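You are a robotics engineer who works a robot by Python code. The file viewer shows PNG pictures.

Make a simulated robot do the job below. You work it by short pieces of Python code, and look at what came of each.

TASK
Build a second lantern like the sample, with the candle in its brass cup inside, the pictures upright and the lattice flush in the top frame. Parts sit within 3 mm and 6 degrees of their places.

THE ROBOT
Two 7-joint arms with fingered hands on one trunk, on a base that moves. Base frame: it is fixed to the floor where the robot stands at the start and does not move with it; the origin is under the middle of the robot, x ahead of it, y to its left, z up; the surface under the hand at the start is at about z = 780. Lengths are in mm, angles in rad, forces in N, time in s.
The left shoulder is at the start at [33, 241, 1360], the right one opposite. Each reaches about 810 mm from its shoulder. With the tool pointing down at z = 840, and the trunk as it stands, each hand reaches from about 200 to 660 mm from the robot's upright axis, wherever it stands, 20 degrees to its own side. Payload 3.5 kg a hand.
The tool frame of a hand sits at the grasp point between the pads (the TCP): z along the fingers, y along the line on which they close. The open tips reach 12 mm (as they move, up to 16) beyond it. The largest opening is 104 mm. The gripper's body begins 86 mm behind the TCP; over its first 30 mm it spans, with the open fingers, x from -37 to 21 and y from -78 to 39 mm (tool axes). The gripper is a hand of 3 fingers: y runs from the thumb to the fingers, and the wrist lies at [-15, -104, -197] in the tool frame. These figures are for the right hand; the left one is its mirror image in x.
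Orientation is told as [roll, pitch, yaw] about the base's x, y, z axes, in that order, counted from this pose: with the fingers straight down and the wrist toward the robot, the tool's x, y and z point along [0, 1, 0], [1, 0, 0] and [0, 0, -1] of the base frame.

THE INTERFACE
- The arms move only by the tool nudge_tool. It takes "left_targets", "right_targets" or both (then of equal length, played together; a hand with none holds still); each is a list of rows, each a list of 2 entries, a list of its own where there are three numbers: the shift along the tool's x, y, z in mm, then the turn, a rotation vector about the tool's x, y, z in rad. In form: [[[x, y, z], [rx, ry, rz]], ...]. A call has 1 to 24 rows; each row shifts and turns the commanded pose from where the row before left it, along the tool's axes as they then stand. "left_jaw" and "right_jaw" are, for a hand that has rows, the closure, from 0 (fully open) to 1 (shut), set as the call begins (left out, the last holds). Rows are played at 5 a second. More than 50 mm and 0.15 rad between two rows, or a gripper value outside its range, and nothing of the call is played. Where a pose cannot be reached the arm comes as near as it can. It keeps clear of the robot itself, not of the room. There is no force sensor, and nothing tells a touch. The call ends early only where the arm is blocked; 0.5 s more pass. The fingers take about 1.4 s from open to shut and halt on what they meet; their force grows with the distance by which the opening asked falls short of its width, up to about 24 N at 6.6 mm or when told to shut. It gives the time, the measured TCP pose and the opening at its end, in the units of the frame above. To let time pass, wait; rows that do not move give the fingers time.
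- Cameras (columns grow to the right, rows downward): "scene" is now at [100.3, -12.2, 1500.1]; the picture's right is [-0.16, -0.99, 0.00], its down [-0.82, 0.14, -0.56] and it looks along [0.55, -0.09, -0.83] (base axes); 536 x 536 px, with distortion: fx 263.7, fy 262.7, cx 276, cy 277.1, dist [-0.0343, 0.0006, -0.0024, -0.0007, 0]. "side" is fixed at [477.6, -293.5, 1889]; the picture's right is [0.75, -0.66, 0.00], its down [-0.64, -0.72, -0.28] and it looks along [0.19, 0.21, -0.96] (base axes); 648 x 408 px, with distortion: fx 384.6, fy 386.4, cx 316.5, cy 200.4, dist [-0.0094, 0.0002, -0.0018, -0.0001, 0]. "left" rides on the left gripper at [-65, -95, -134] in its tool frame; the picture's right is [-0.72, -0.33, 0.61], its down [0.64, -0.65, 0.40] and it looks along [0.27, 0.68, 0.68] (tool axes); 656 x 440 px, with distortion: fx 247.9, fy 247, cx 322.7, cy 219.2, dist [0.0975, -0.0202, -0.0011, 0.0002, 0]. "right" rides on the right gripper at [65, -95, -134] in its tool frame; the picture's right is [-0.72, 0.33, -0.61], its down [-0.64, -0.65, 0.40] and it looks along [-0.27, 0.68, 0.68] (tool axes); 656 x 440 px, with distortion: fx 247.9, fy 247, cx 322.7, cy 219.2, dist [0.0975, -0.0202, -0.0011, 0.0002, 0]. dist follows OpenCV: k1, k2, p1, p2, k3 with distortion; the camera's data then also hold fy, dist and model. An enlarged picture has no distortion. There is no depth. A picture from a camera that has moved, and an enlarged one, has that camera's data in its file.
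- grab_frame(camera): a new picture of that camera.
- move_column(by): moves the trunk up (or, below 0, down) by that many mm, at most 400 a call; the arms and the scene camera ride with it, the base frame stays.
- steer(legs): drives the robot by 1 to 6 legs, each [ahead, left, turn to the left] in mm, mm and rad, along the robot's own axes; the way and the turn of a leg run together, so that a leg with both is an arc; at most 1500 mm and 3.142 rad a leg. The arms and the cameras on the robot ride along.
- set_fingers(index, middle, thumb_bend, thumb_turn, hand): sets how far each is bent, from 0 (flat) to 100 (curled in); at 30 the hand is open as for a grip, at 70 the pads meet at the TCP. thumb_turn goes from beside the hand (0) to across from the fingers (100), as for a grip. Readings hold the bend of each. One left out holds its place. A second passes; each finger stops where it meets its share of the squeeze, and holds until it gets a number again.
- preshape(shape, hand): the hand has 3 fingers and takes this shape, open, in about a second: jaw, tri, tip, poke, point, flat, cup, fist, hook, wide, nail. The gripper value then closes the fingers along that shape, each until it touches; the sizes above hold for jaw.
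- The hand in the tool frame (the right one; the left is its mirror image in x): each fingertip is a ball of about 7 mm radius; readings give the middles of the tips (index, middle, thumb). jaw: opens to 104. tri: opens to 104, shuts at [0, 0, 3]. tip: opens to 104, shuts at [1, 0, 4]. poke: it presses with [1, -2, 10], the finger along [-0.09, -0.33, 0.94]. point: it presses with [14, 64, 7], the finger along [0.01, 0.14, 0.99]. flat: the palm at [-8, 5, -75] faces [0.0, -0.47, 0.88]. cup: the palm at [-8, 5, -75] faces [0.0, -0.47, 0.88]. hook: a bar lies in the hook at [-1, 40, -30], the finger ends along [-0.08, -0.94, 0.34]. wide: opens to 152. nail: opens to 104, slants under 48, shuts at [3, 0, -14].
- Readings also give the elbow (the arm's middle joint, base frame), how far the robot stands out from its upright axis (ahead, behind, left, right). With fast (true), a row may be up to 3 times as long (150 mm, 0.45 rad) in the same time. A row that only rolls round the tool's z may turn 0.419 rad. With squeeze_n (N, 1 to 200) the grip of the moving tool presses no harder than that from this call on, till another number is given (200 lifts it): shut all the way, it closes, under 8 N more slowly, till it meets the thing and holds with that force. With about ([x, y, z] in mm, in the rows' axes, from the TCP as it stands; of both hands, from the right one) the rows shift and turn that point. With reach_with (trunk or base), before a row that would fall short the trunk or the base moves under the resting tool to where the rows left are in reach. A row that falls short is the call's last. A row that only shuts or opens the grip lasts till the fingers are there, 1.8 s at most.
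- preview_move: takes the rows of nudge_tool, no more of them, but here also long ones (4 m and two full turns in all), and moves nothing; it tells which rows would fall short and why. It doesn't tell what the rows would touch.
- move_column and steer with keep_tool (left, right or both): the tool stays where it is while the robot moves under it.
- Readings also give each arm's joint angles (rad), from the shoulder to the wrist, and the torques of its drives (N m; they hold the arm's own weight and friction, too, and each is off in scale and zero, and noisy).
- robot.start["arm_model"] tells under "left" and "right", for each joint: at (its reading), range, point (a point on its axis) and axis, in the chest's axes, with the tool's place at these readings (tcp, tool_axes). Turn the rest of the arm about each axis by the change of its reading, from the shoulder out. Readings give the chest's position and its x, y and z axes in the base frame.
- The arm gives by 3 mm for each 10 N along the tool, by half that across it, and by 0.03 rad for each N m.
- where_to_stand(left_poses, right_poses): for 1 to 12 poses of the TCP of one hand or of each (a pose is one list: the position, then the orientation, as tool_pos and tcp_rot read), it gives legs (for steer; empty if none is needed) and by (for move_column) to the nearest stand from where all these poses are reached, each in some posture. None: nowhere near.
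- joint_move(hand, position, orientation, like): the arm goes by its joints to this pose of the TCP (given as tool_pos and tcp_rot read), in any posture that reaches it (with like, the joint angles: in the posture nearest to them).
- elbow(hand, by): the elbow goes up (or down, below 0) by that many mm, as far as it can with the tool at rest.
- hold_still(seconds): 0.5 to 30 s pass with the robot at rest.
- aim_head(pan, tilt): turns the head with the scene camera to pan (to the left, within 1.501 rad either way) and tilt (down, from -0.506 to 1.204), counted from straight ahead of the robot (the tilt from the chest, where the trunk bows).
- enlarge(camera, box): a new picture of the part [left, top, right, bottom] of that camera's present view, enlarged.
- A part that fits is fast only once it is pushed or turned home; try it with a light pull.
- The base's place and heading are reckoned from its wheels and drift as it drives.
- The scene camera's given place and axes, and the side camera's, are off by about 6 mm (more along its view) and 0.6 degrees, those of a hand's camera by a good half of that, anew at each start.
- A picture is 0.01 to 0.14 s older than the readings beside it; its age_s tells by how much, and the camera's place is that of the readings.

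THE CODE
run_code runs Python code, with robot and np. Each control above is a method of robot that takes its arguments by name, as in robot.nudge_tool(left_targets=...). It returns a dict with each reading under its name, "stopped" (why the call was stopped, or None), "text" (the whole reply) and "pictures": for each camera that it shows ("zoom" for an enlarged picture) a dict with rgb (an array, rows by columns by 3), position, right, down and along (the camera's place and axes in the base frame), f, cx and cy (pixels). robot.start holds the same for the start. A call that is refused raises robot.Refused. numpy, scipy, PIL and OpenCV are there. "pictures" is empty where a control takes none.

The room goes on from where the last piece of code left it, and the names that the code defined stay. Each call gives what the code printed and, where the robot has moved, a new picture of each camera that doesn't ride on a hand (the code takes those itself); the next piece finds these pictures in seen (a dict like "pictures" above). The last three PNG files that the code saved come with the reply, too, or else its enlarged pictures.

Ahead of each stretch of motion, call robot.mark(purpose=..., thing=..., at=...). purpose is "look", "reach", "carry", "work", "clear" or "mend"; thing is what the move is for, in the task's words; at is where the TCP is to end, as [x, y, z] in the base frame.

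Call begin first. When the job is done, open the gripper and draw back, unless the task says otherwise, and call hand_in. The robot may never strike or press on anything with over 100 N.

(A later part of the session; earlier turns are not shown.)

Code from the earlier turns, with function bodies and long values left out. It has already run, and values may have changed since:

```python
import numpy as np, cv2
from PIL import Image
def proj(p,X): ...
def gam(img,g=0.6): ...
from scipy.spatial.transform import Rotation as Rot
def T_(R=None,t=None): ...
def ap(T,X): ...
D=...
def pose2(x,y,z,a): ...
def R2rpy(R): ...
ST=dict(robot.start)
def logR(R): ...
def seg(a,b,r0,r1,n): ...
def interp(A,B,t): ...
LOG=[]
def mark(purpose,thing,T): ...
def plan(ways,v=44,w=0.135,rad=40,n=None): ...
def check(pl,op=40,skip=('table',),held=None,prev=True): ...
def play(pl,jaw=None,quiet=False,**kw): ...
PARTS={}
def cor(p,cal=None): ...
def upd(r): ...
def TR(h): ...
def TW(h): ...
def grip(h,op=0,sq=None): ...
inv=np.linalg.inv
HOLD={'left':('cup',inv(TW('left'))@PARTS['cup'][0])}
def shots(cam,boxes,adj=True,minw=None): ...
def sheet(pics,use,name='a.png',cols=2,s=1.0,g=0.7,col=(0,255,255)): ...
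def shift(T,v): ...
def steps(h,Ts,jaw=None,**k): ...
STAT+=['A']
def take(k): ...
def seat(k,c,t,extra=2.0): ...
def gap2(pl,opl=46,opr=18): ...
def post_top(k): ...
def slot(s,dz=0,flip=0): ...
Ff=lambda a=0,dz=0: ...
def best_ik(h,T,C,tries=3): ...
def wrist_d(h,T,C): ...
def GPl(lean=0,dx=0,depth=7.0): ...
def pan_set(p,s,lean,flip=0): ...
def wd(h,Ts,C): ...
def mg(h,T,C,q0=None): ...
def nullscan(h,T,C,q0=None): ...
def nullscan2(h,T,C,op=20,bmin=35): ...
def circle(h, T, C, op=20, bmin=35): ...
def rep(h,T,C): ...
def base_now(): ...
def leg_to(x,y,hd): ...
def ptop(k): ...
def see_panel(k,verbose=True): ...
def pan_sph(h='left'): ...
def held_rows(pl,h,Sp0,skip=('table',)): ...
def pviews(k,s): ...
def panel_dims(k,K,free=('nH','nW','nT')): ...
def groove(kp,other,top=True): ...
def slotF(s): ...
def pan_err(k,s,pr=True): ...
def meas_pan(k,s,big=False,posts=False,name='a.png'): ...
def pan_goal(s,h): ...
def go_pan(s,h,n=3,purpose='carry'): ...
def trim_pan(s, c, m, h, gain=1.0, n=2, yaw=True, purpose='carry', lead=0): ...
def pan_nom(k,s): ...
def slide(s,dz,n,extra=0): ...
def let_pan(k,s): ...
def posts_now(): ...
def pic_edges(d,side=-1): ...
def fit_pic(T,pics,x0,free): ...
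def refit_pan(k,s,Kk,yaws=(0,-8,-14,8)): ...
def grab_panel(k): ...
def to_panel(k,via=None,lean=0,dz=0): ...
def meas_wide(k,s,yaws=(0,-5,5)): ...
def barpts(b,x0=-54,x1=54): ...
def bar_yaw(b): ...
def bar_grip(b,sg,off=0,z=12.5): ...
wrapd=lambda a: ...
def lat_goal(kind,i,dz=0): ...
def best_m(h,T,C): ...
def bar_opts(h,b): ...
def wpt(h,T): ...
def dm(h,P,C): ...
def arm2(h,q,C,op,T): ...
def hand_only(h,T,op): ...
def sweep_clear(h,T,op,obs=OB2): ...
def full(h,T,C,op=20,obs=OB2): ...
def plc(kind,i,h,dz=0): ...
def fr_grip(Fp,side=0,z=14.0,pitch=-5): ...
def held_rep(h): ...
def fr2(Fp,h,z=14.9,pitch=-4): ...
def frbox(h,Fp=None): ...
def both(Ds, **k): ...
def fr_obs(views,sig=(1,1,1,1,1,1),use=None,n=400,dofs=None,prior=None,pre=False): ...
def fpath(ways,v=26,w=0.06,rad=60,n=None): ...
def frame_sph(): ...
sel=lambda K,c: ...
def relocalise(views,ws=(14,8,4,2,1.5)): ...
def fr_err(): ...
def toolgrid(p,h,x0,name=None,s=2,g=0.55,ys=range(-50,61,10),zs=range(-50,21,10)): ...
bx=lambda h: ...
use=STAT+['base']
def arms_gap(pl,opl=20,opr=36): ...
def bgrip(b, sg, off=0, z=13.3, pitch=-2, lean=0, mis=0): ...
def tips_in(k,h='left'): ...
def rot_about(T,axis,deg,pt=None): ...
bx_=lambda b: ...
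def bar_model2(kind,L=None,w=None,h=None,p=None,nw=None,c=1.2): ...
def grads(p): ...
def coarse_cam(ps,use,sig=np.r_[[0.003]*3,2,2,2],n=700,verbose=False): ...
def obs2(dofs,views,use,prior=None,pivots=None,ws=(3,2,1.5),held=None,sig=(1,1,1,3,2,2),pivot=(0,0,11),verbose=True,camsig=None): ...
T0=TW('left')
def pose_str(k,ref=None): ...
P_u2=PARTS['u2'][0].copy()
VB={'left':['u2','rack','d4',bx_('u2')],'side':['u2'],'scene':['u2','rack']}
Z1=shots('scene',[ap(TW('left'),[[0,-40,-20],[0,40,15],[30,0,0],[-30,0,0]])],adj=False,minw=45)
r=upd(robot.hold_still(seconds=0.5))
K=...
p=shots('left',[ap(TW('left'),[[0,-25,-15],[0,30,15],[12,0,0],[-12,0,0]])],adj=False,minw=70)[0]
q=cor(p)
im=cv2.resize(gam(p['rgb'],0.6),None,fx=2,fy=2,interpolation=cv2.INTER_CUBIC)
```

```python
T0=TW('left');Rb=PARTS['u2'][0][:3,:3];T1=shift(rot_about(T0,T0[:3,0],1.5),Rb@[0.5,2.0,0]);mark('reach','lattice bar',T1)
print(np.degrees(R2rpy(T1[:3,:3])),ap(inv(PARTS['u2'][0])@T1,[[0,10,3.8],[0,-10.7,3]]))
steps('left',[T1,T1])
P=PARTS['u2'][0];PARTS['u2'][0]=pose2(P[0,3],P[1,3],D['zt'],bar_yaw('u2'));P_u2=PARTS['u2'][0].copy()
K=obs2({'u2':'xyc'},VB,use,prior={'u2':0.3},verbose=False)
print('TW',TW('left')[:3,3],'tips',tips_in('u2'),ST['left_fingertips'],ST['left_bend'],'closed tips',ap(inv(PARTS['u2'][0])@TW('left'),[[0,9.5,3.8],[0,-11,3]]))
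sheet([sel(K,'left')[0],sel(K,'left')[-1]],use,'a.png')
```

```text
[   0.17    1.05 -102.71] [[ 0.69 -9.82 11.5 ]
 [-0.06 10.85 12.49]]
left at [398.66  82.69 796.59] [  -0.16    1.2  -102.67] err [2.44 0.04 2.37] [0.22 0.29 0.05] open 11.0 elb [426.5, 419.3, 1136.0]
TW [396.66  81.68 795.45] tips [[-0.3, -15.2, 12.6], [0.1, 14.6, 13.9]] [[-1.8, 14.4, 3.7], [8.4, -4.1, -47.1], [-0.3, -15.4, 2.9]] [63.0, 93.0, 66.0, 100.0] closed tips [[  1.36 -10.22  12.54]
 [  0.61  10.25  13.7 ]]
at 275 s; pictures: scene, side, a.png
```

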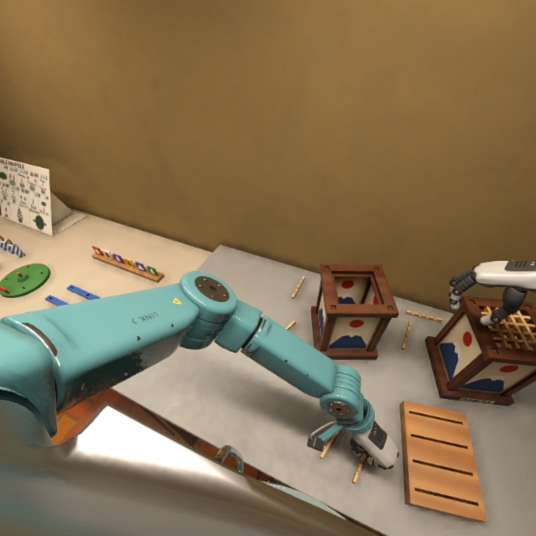

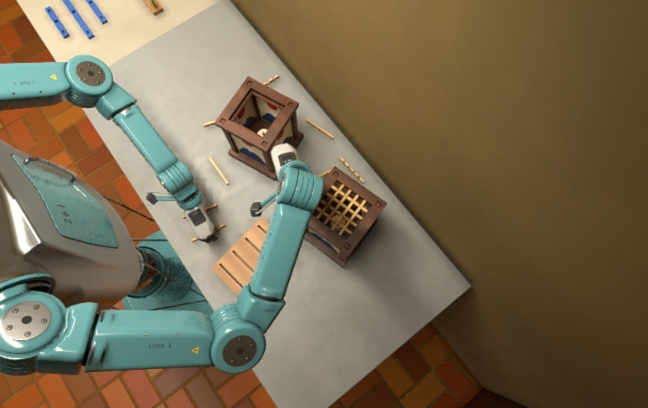

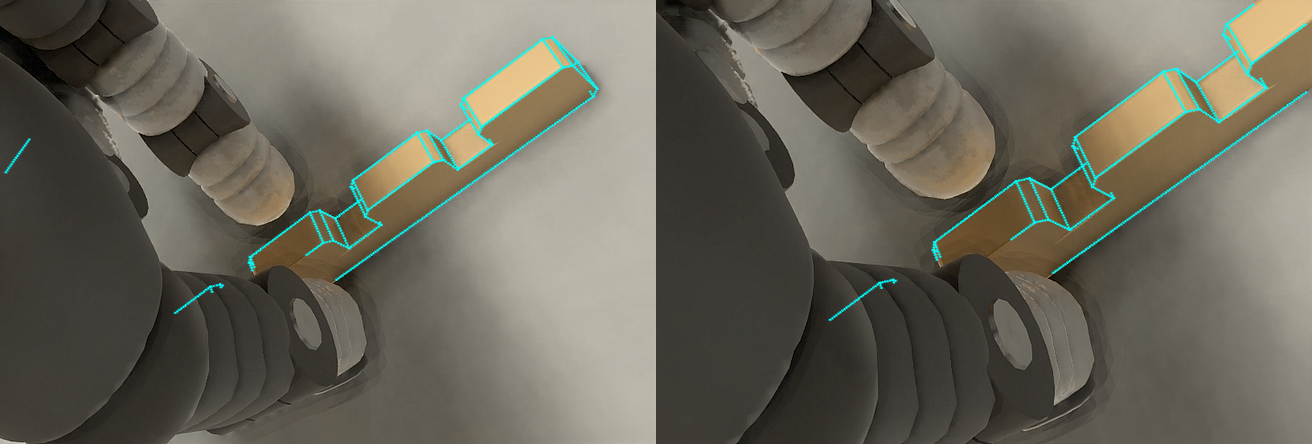

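```python
T0=TW('left');steps('left',[shift(T0,[0,0,-2.0])])
K=obs2({'u2':'xyc'},VB,use,prior={'u2':0.2},verbose=False)
ct=ap(inv(PARTS['u2'][0])@TW('left'),[[0,9.5,3.8],[0,-11,3]]);print('TW',TW('left')[:3,3],'closed tips',ct)
if ct[1,2]<12.9 and abs(ct[:,1].mean())<1.0:
    grip('left',0,sq=4);upd(robot.hold_still(seconds=0.5));print(ST['left_fingertips'],ST['left_bend'],ST['left_opening'])
    K=obs2({'u2':'xyzabc'},VB,use,prior={'u2':3,'u2.a':8},held='u2',sig=(0.7,1,0.5,6,0.7,1.5),pivot=(0,0,6),pivots={'u2':(0,0,6)},verbose=False)
    print(pose_str('u2',P_u2),tips_in('u2'))
sheet([sel(K,'left')[0],sel(K,'left')[-1]],use,'a.png')
```

```text
left at [398.26  82.79 793.59] [  -0.05    1.32 -102.67] err [1.6  1.11 0.14] [ 0.28 -0.23  0.04] open 11.0 elb [430.6, 418.6, 1137.2]
TW [397.08  81.99 793.54] closed tips [[ 1.67 -9.82 10.62]
 [ 0.92 10.65 11.82]]
left opening 3.6 tips [[-0.4, 7.9, 3.4], [9.3, -4.6, -50.2], [-0.9, -8.4, 2.4]] bend [69.0, 95.0, 68.0, 100.0] t 276.2
[[-0.4, 7.9, 3.4], [9.2, -2.7, -54.8], [-0.9, -8.4, 2.4]] [69.0, 97.0, 68.0, 100.0] 4.0
u2 at [-0.35  0.52  1.35] rpy [ 5.3   0.88 -1.35] [[1.5, -7.8, 10.2], [0.0, 8.5, 10.0]]
at 277 s; pictures: scene, side, a.png
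```

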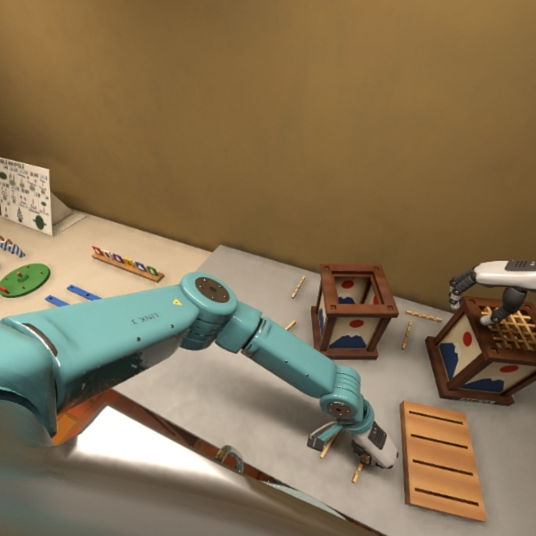

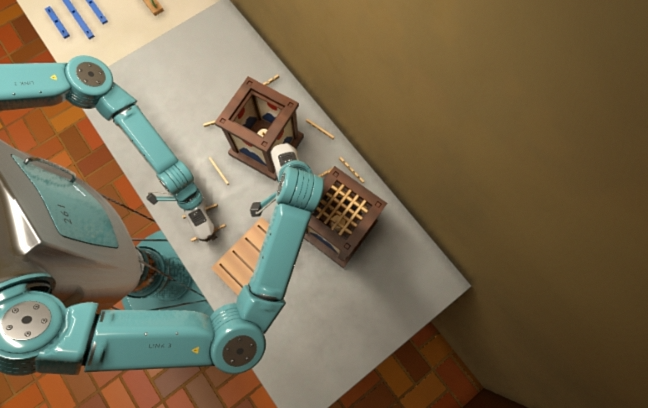

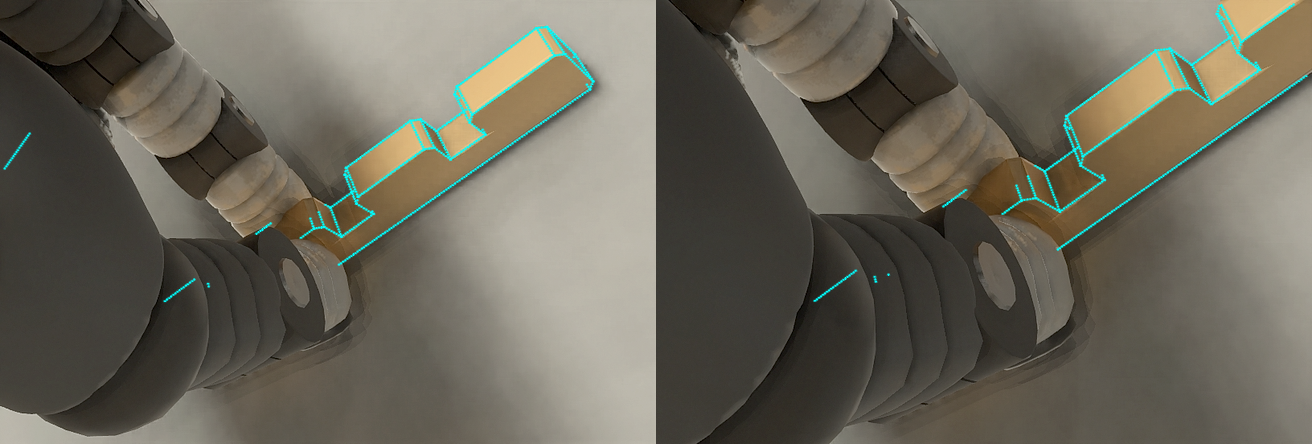

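```python
def lat_goal(kind,i,dz=0,flip=False):
    o=(i-1.5)*D['pitch'];P=PARTS['frame'][0];Fq=pose2(P[0,3],P[1,3],Ff()[2,3],bar_yaw('frame'))
    return Fq@(pose2(o,0,D['lt']+dz,90+180*flip) if kind=='u' else pose2(0,o,D['lt']+dz,180*flip))
def take(b,h='left'):
    HOLD[h]=(b,inv(TW(h))@PARTS[b][0])
    if b in STAT: STAT.remove(b)
    global use;use=STAT+['base']
def tcp_for(T,h='left'): return T@inv(HOLD[h][1])
def bar_sph(h='left'):
    S_=seg((-50,0,6),(50,0,6),7,7,11);S_[:,:3]=ap(HOLD[h][1],S_[:,:3]);return S_
take('u2');T0=TW('left');Tg=tcp_for(lat_goal('u',3,17));print(Tg[:3,3],np.degrees(R2rpy(Tg[:3,:3])))
def via(Ta,Tb,s,p): return T_(interp(Ta,Tb,s)[:3,:3],p)
pl=plan({'left':[shift(T0,[0,0,45]),via(T0,Tg,0.5,[510,150,1030]),shift(Tg,[-12,-4,32]),Tg]},rad=45)
check(pl,op=6,held={'left':bar_sph()});arms_gap(pl,6,36);held_rows(pl,'left',bar_sph());print([T[:3,3].round().tolist() for T in pl['left']])
```

```text
[ 730.27  194.12 1007.73] [ 0.35 -4.22 21.38]
left 19 rows; clear (7.4, 'top', 33, 18) held (4.1, 'top', 2, 18) ikerr 0.0 margin 0.39 elbow z 1142 [ 1.26 -0.01 -1.34  1.06  0.42 -1.5   1.47]
every row is in reach
arm gaps [221, 215, 212, 215, 201, 185, 171, 160, 152, 145, 138, 131, 125, 124, 129, 118, 91, 68, 59, 58]
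60:rack 73:rack 97:rack 122:rack 140:top 117:top 97:top 81:top 70:top 59:top 44:top 33:top 31:top 31:top 32:top 33:top 34:top 22:top 4:top
[[397.0, 82.0, 793.0], [397.0, 82.0, 813.0], [404.0, 86.0, 848.0], [418.0, 95.0, 874.0], [432.0, 103.0, 897.0], [446.0, 111.0, 921.0], [460.0, 120.0, 944.0], [473.0, 128.0, 968.0], [487.0, 136.0, 991.0], [502.0, 145.0, 1014.0], [521.0, 151.0, 1028.0], [545.0, 157.0, 1032.0], [571.0, 162.0, 1033.0], [596.0, 167.0, 1034.0], [622.0, 172.0, 1035.0], [647.0, 176.0, 1036.0], [673.0, 181.0, 1038.0], [699.0, 186.0, 1038.0], [723.0, 192.0, 1026.0], [730.0, 194.0, 1008.0]]
at 277 s; pictures: scene, side
```

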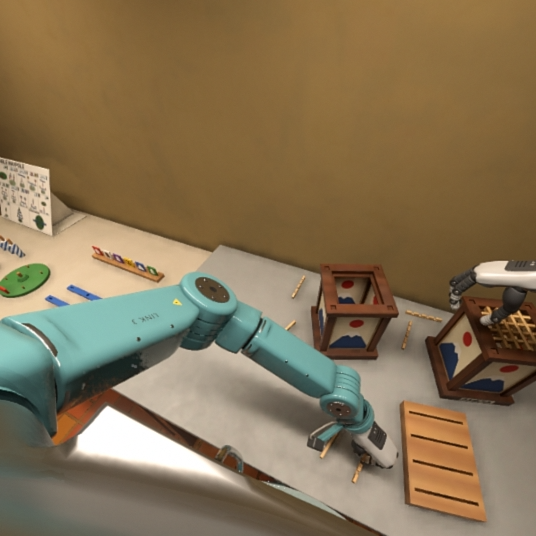

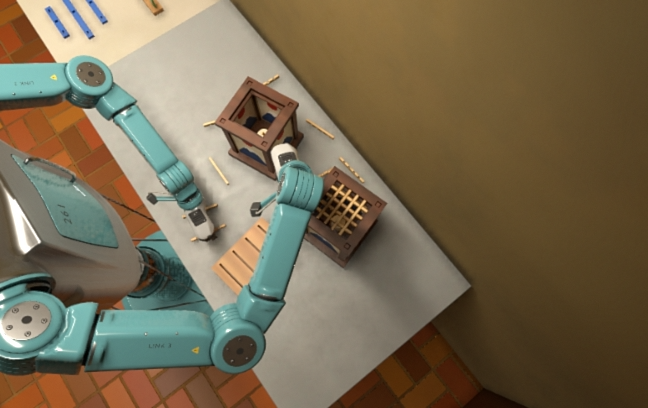

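```python
mark('carry','lattice bar',tcp_for(lat_goal('u',3,4)))
T0=TW('left');steps('left',[shift(T0,[0,0,z]) for z in (4,12)])
M_0=HOLD['left'][1].copy()
K=obs2({'u2':'xyzabc'},VB,use+['u2'],prior={'u2':3,'u2.a':8},held='u2',sig=(0.7,1,1,4,1.5,1.5),pivot=(0,0,10),pivots={'u2':(0,0,10)},verbose=False)
print(pose_str('u2',P_u2),tips_in('u2'),ST['left_fingertips'],ST['left_bend'],ST['left_opening']);dM=inv(M_0)@HOLD['left'][1];print('change in hand',dM[:3,3],np.degrees(logR(dM[:3,:3])))
sheet([sel(K,'left')[0],sel(K,'left')[-1]],use+['u2'],'a.png')
```

```text
left at [397.66  82.6  807.19] [  -0.05    1.32 -102.67] err [0.62 0.56 1.91] [ 0.16 -0.2   0.04] open 4.0 elb [431.4, 424.1, 1141.9]
u2 at [-0.26  0.81 13.46] rpy [ 4.67  1.03 -1.22] [[1.5, -8.0, 10.2], [0.1, 8.3, 10.2]] [[-0.4, 7.9, 3.4], [9.2, -2.7, -54.8], [-0.9, -8.4, 2.4]] [69.0, 98.0, 68.0, 100.0] 4.0
change in hand [-0.09  0.03 -0.05] [-0.71  0.36  0.07]
at 277 s; pictures: scene, side, a.png
```

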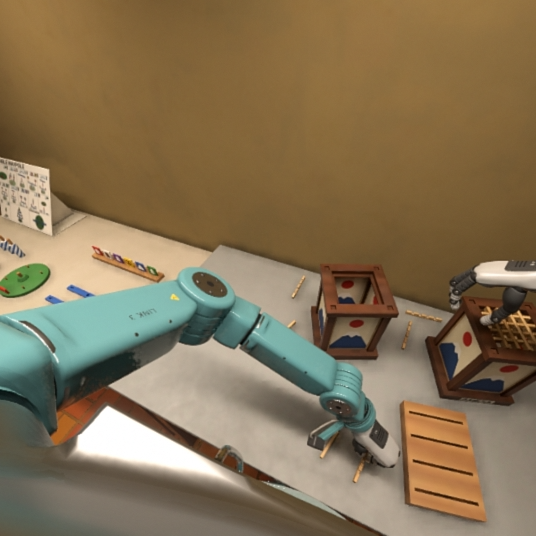

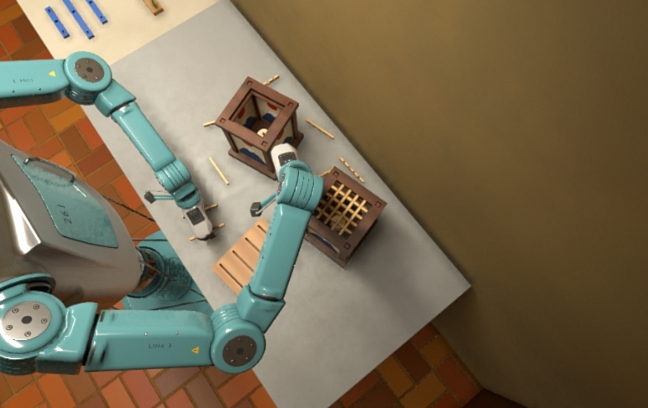

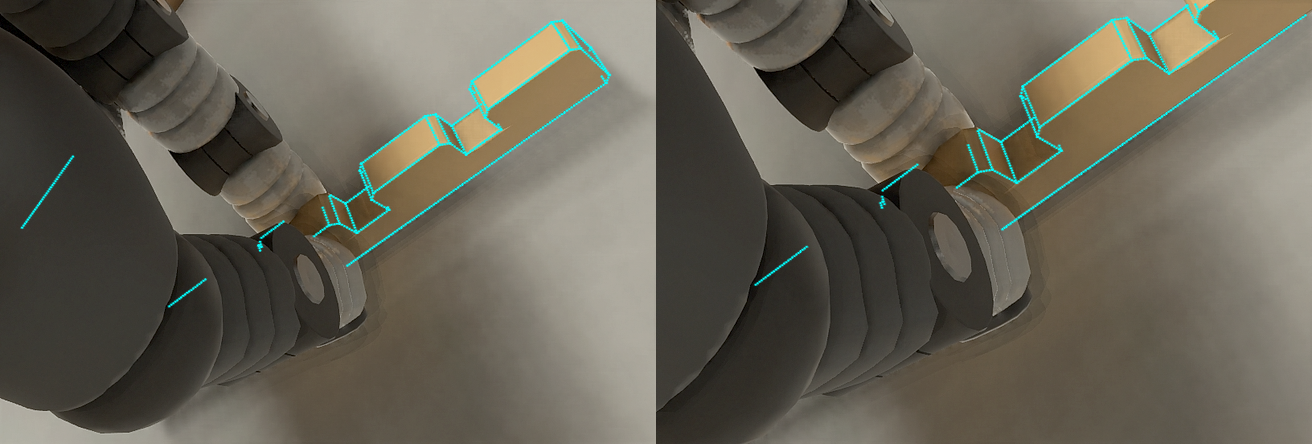

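```python
T0=TW('left');Tg=tcp_for(lat_goal('u',3,21))
pl=plan({'left':[shift(T0,[0,0,30]),via(T0,Tg,0.5,[510,150,1032]),shift(Tg,[-12,-4,28]),Tg]},rad=45)
held_rows(pl,'left',bar_sph())
play(pl)
def bar_err(b,kind,i,flip=False):
    M=inv(lat_goal(kind,i,0,flip))@PARTS[b][0];L=D['bl']/2
    print(b,'vs slot: bottom centre',M[:3,3].round(2),'rpy',np.degrees(Rot.from_matrix(M[:3,:3]).as_euler('xyz')).round(2),'ends',ap(M,[[-L,0,0],[L,0,0]]).round(2).tolist());return M
def endbox(b,s): return ap(PARTS[b][0],[[s*25,-15,-10],[s*62,15,15]])
def look_bar(b,held=True,sig=(1,1,1,3,1.5,1.5),verbose=False,others=(),ws=(3,2,1.5)):
    V={'left':[b,'frame',endbox(b,1),endbox(b,-1)],'right':[b,'frame','base'],'side':[b,'frame'],'scene':[b,'frame']}
    dofs={b:'xyzabc','frame':'xyc'};pr={b:3,b+'.a':6,b+'.b':6,'frame':0.3}
    for o in others: dofs[o]='xyc';pr[o]=1
    return obs2(dofs,V,list(dict.fromkeys(use+[b])),prior=pr,held=b,sig=sig,pivot=(0,0,10),pivots={b:(0,0,10)},verbose=verbose,ws=ws)
M_0=HOLD['left'][1].copy()
K=look_bar('u2',verbose=True);bar_err('u2','u',3);dM=inv(M_0)@HOLD['left'][1];print('change in hand',dM[:3,3],np.degrees(logR(dM[:3,:3])),tips_in('u2'))
sheet(sel(K,'left')[:2]+sel(K,'right')[:1]+sel(K,'side')[:1]+sel(K,'scene')[:1],use+['u2'],'a.png')
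```

```text
61:rack 79:rack 103:rack 128:rack 135:top 113:top 94:top 79:top 69:top 58:top 44:top 33:top 32:top 32:top 32:top 34:top 34:top 25:top 8:top
left at [ 730.81  193.9  1013.13] [ 0.74 -3.5  21.43] err [ 0.36 -0.28  1.34] [-0.03  0.03  0.16] open 4.0 elb [461.6, 396.6, 1211.1]
  coarse u2 [-0.24  0.02  0.13 -0.22 -0.54  0.03] score 0.311 from 0.306
  le:680/763(0.37) le:1207/1273(0.22) ri:1042/1072(0.23) ri:1405/1427(0.21) ri:1370/1406(0.26) si:934/1007(0.27) si:1218/1275(0.21) sc:1073/1097(0.19) sc:1327/1351(0.20)
  u2.x=0.01(0.08)  u2.y=-0.04(0.06)  u2.z=-0.02(0.09)  u2.a=0.19(0.14)  u2.b=-1.09(0.25)  u2.c=0.17(0.12)  frame.x=0.01(0.03)  frame.y=-0.04(0.03)  frame.c=-0.03(0.02)
   left adj [ 0.02  0.11 -0.01] [ 0.56 -0.37 -1.05] sd 0.10
   right adj [-0.02  0.02  0.02] [-0.79  0.08 -0.89] sd 0.10
   scene adj [ 0.01  0.05 -0.  ] [-0.28 -0.43 -0.31] sd 0.37
u2 vs slot: bottom centre [-0.81 -1.56 22.75] rpy [-1.18 -0.24  0.42] ends [[-54.41, -1.96, 22.53], [52.78, -1.17, 22.97]]
change in hand [-0.16 -0.22  0.2 ] [-1.29 -0.36  0.22] [[1.7, -8.0, 9.8], [0.3, 8.3, 10.2]]
at 282 s; pictures: scene, side, a.png
```

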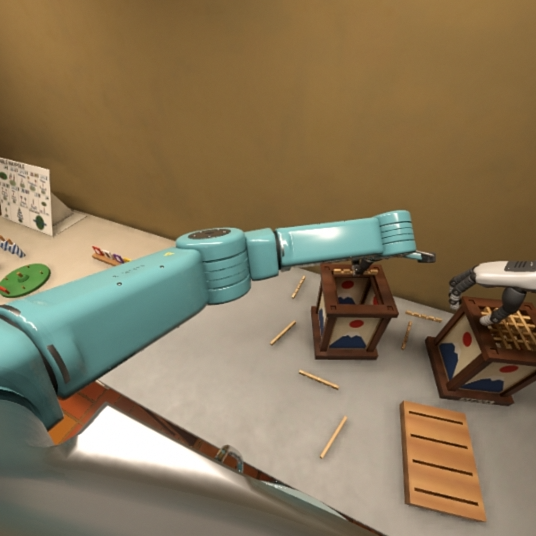

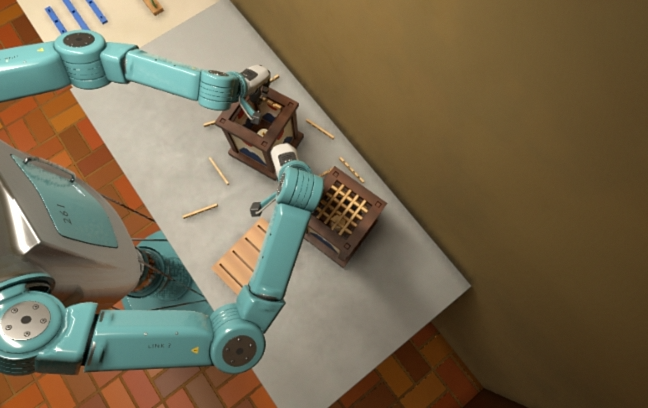

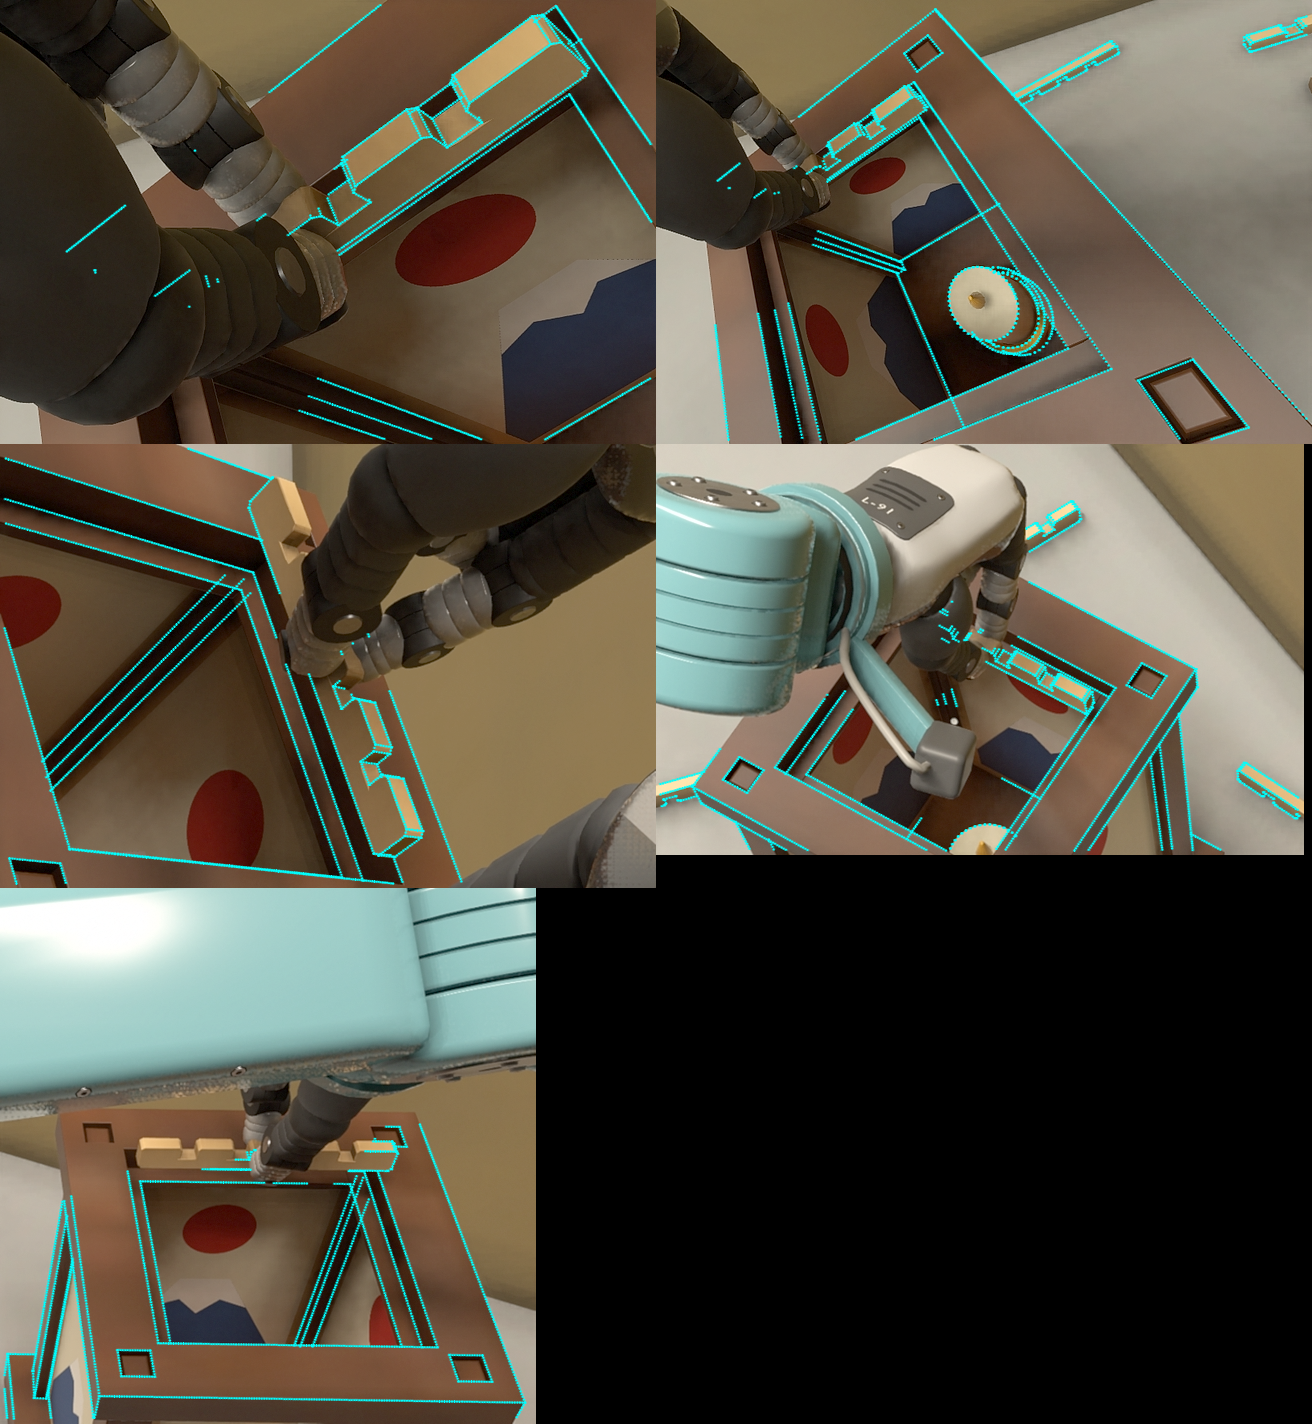

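```python
def lower(b,kind,i,dz,n=3,flip=False,off=(0,0),pre=True):
    T0=TW('left');T1=tcp_for(lat_goal(kind,i,dz,flip)@T_(None,[off[0],off[1],0]));Ts=[]
    for j in range(1,n+1):
        s=j/n;a=min(1,s*n/max(1,n-1)) if pre else s;T=interp(T0,T1,a);T[2,3]=T0[2,3]+(T1[2,3]-T0[2,3])*(1-(1-s)**1.3);Ts.append(T)
    steps('left',Ts)
lower('u2','u',3,7,n=4)
K=look_bar('u2');bar_err('u2','u',3);print(tips_in('u2'))
p=shots('right',[ap(TW('left'),[[0,-35,-20],[0,35,-20],[0,35,18],[0,-35,18]])],adj=False,minw=50)[0]
toolgrid(p,'left',0,'b.png',ys=range(-30,31,5),zs=range(-15,21,5))
sheet(sel(K,'left')[:1]+sel(K,'right')[:1]+sel(K,'side')[:1]+sel(K,'scene')[:1],use+['u2'],'a.png')
```

```text
left at [729.62 196.01 996.13] [ 0.86 -2.58 20.92] err [-0.84  1.63 -1.45] [ 0.49 -0.19 -0.11] open 4.0 elb [459.8, 397.4, 1201.5]
u2 vs slot: bottom centre [ 1.09 -0.01  6.37] rpy [ 0.52 -5.14 -0.47] ends [[-52.29, 0.42, 1.57], [54.47, -0.45, 11.17]]
[[1.9, -8.1, 9.9], [0.5, 8.2, 10.2]]
at 283 s; pictures: scene, side, b.png, a.png
```

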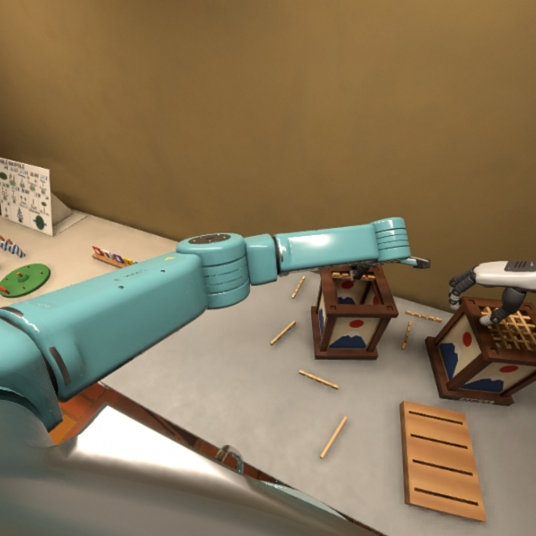

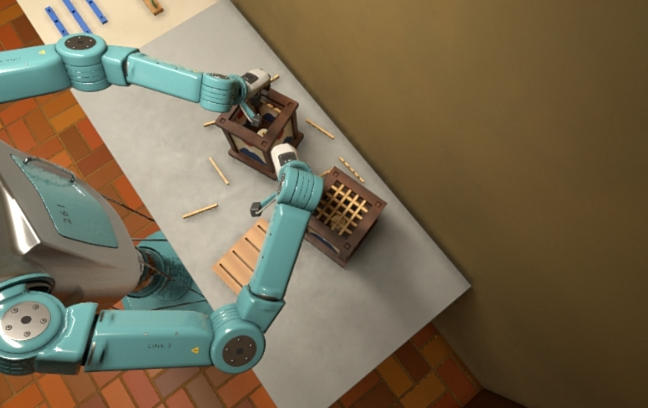

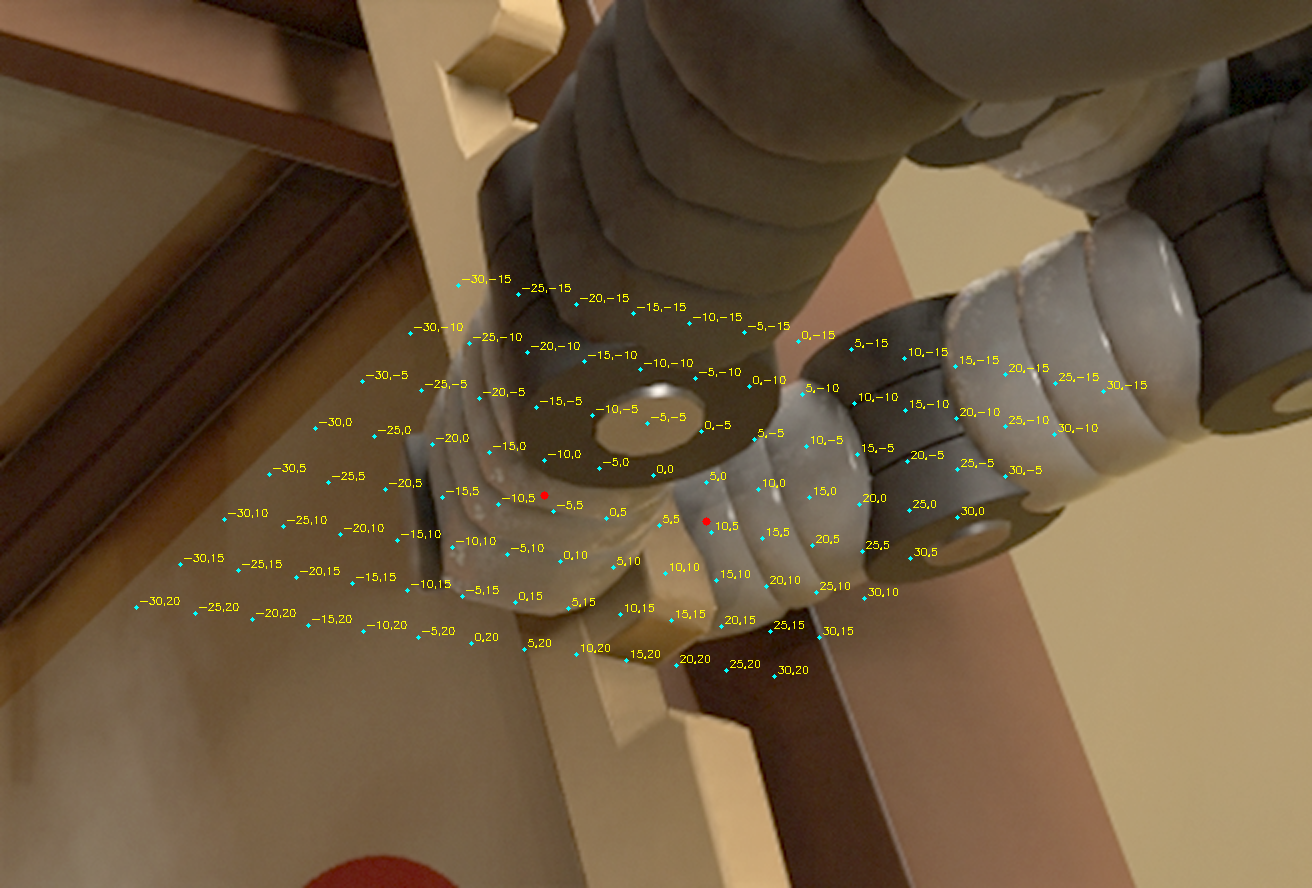

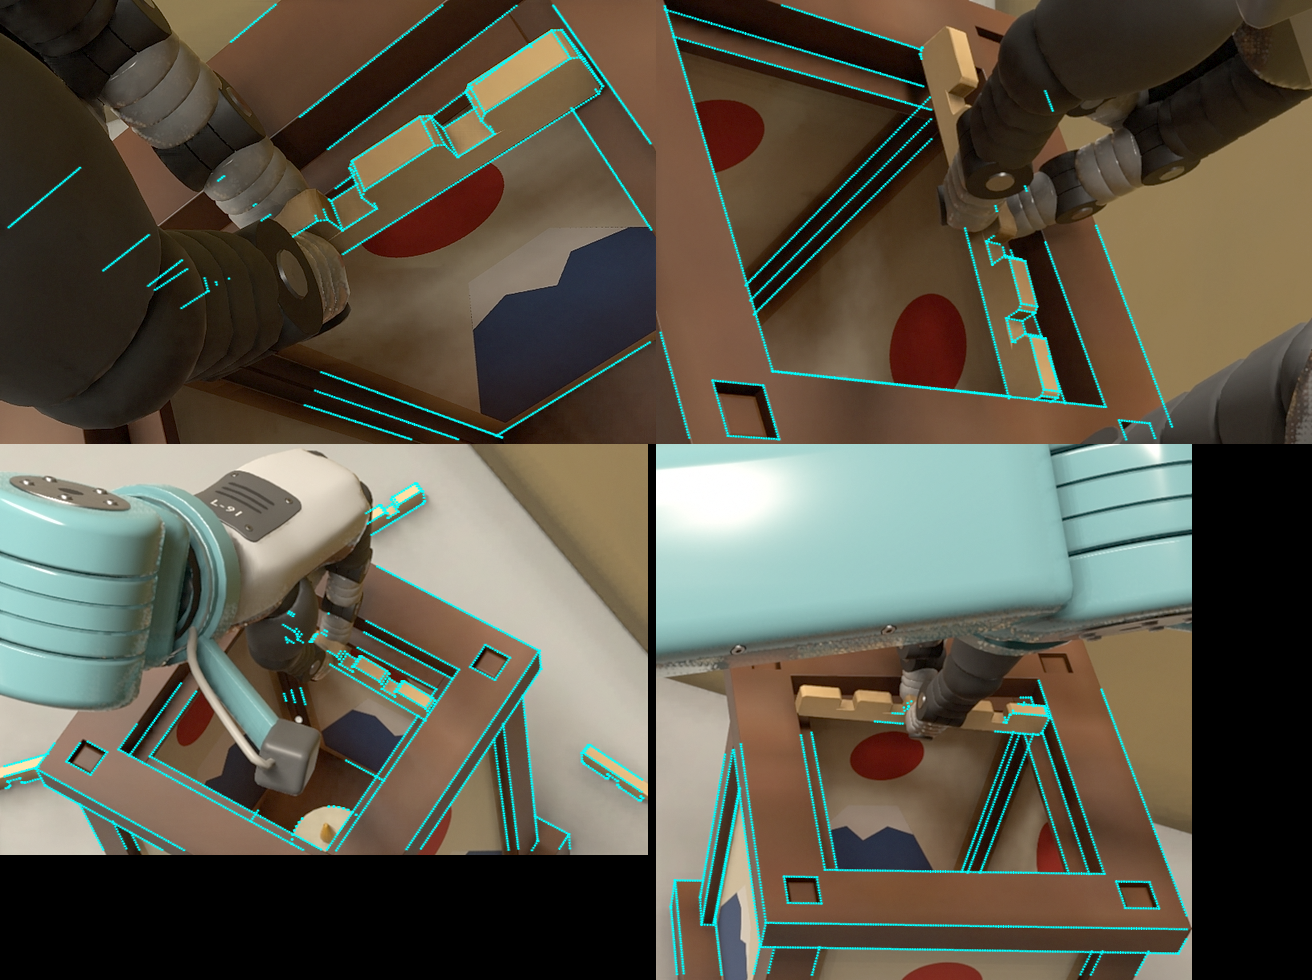

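```python
T0=TW('left');Rg=lat_goal('u',3)[:3,:3];T1=tcp_for(lat_goal('u',3,3.5)@T_(None,[-0.3,0,0]))
Ta=shift(T0,Rg@[-1.6,0,0])
print((T1[:3,3]-T0[:3,3])@Rg)
steps('left',[Ta,Ta,interp(Ta,T1,0.5),T1])
K=look_bar('u2',sig=(1,1,1,3,3,1.5));bar_err('u2','u',3);print(tips_in('u2'))
sheet(sel(K,'left')[:1]+sel(K,'right')[:1]+sel(K,'side')[:1]+sel(K,'scene')[:1],use+['u2'],'a.png')
```

```text
[-0.23  0.14 -3.01]
left at [730.12 195.91 994.13] [-4.53 -2.36 21.72] err [-0.24  1.12  0.06] [-0.2   0.33  0.22] open 2.8 elb [457.7, 417.2, 1194.2]
u2 vs slot: bottom centre [-0.68 -0.65  3.11] rpy [-2.28  3.37  4.23] ends [[-54.04, -4.59, 6.26], [52.67, 3.3, -0.05]]
[[1.6, -8.3, 9.8], [1.6, 8.4, 10.4]]
at 284 s; pictures: scene, side, a.png
```

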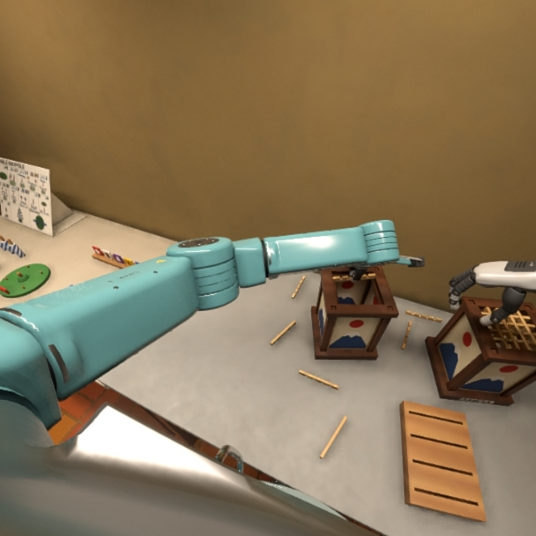

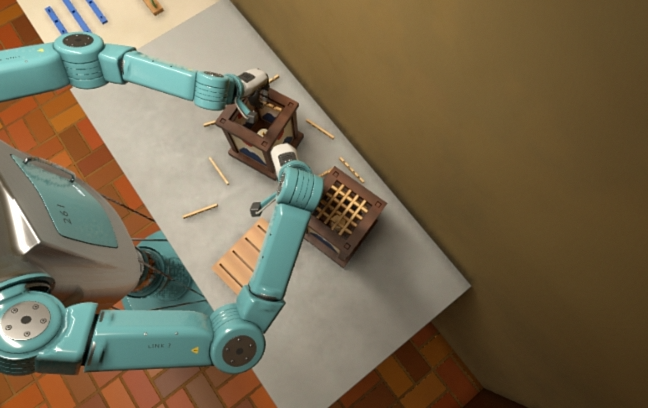

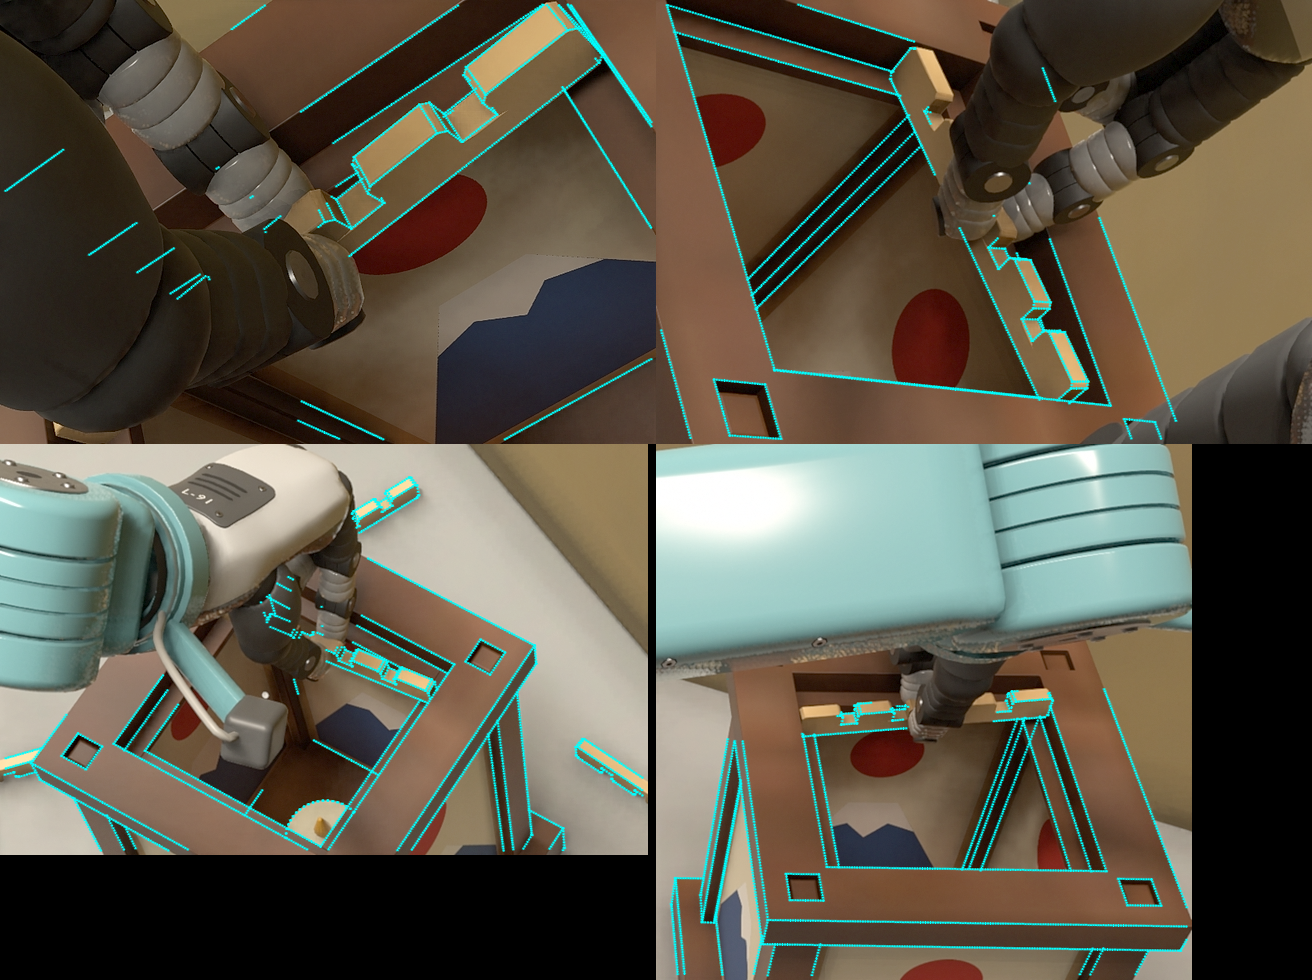

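```python
T0=TW('left');T1=tcp_for(lat_goal('u',3,3.6)@T_(Rot.from_rotvec([0,np.radians(-1.2),0]).as_matrix(),[0,0,0]))
print((T1[:3,3]-T0[:3,3])@Rg,np.degrees(R2rpy(T1[:3,:3])))
steps('left',[interp(T0,T1,0.5),T1])
K=look_bar('u2',sig=(1,1,1,3,3,2));bar_err('u2','u',3);print(tips_in('u2'),ST['left_fingertips'])
sheet(sel(K,'left')[:1]+sel(K,'right')[:1]+sel(K,'side')[:1]+sel(K,'scene')[:1],use+['u2'],'a.png')
```

```text
[-0.35 -0.1   0.69] [-0.03 -0.05 17.23]
left at [728.31 194.62 994.63] [ 0.28 -0.24 17.37] err [-2.56  0.16  0.1 ] [ 0.35 -0.08  0.14] open 2.7 elb [458.1, 403.9, 1200.8]
u2 vs slot: bottom centre [-0.55  1.24  4.19] rpy [-0.69  0.58  1.75] ends [[-54.12, -0.39, 4.73], [53.02, 2.87, 3.65]]
[[1.5, -8.3, 9.9], [2.0, 8.4, 10.6]] [[-0.4, 7.9, 3.4], [9.2, -2.7, -54.8], [-0.6, -8.8, 2.8]]
at 285 s; pictures: scene, side, a.png
```

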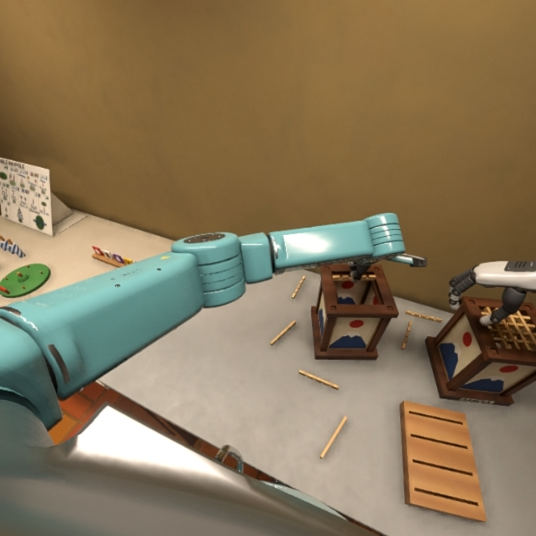

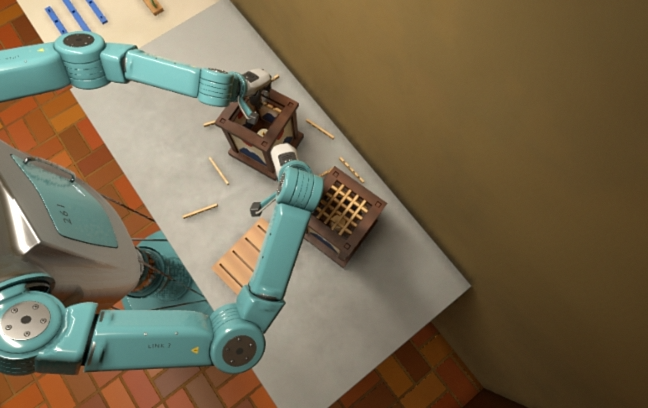

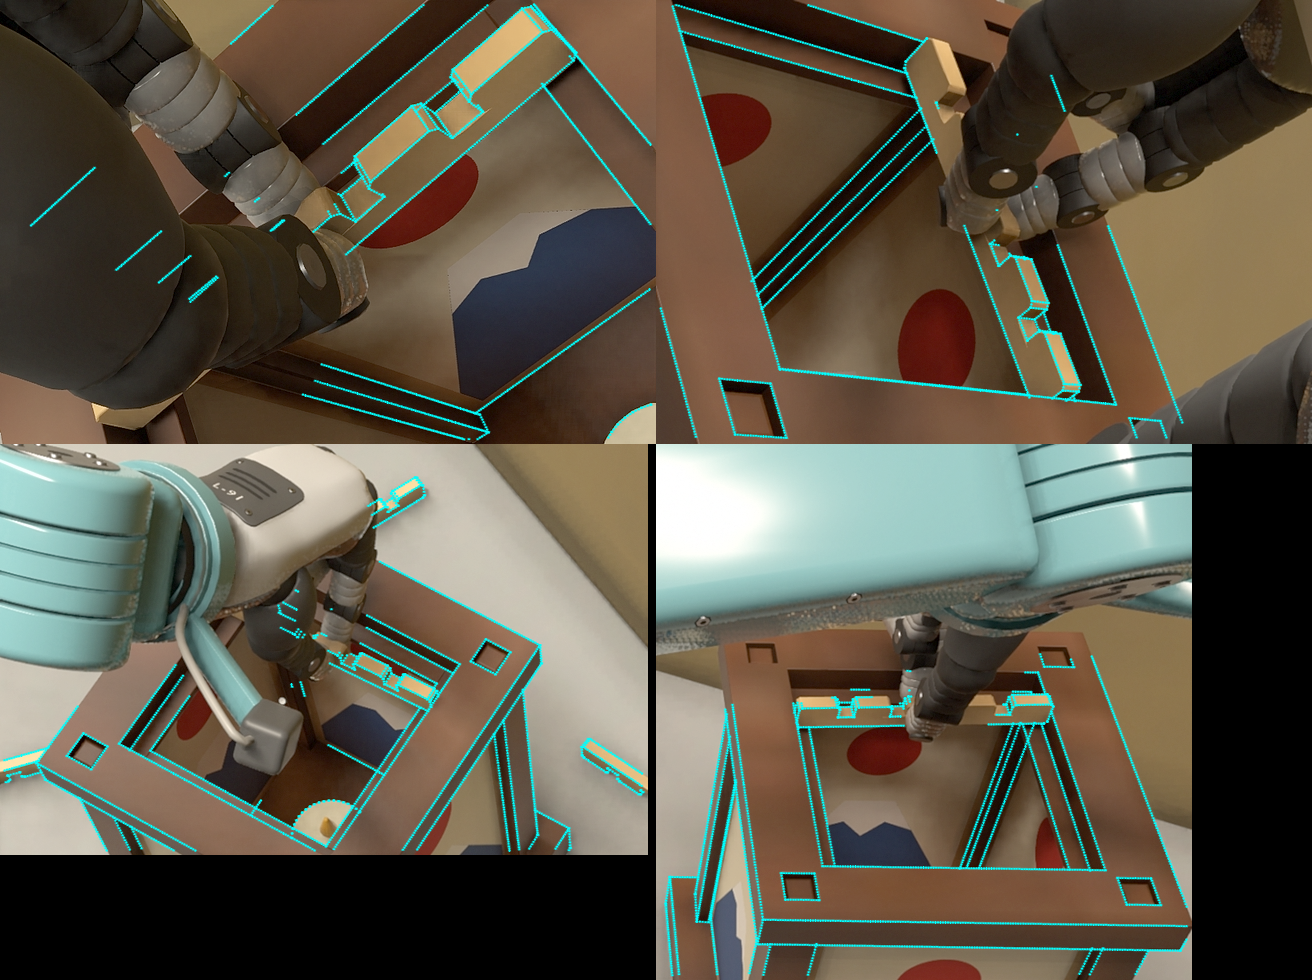

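```python
T0=TW('left');T1=tcp_for(lat_goal('u',3,3.6)@T_(None,[0.2,0,0]))
print((T1[:3,3]-T0[:3,3])@Rg,np.degrees(R2rpy(T1[:3,:3])))
steps('left',[T1])
K=look_bar('u2',sig=(1,1,1,3,2,2));bar_err('u2','u',3);print(tips_in('u2'),ST['left_fingertips'])
sheet(sel(K,'left')[:1]+sel(K,'right')[:1],use+['u2'],'a.png')
```

```text
[ 0.61 -1.47 -0.57] [ 0.64  0.47 15.47]
left at [731.62 195.3  994.73] [ 0.57  0.34 15.53] err [0.97 0.14 0.1 ] [-0.03 -0.15  0.06] open 0.8 elb [459.9, 403.4, 1201.6]
u2 vs slot: bottom centre [-0.35 -0.95  2.28] rpy [-1.46  0.28 -1.77] ends [[-53.92, 0.7, 2.54], [53.22, -2.6, 2.01]]
[[1.6, -8.2, 10.0], [1.4, 8.4, 10.1]] [[-0.4, 7.9, 3.4], [9.2, -2.7, -54.8], [-0.8, -8.7, 3.9]]
at 286 s; pictures: scene, side, a.png
```

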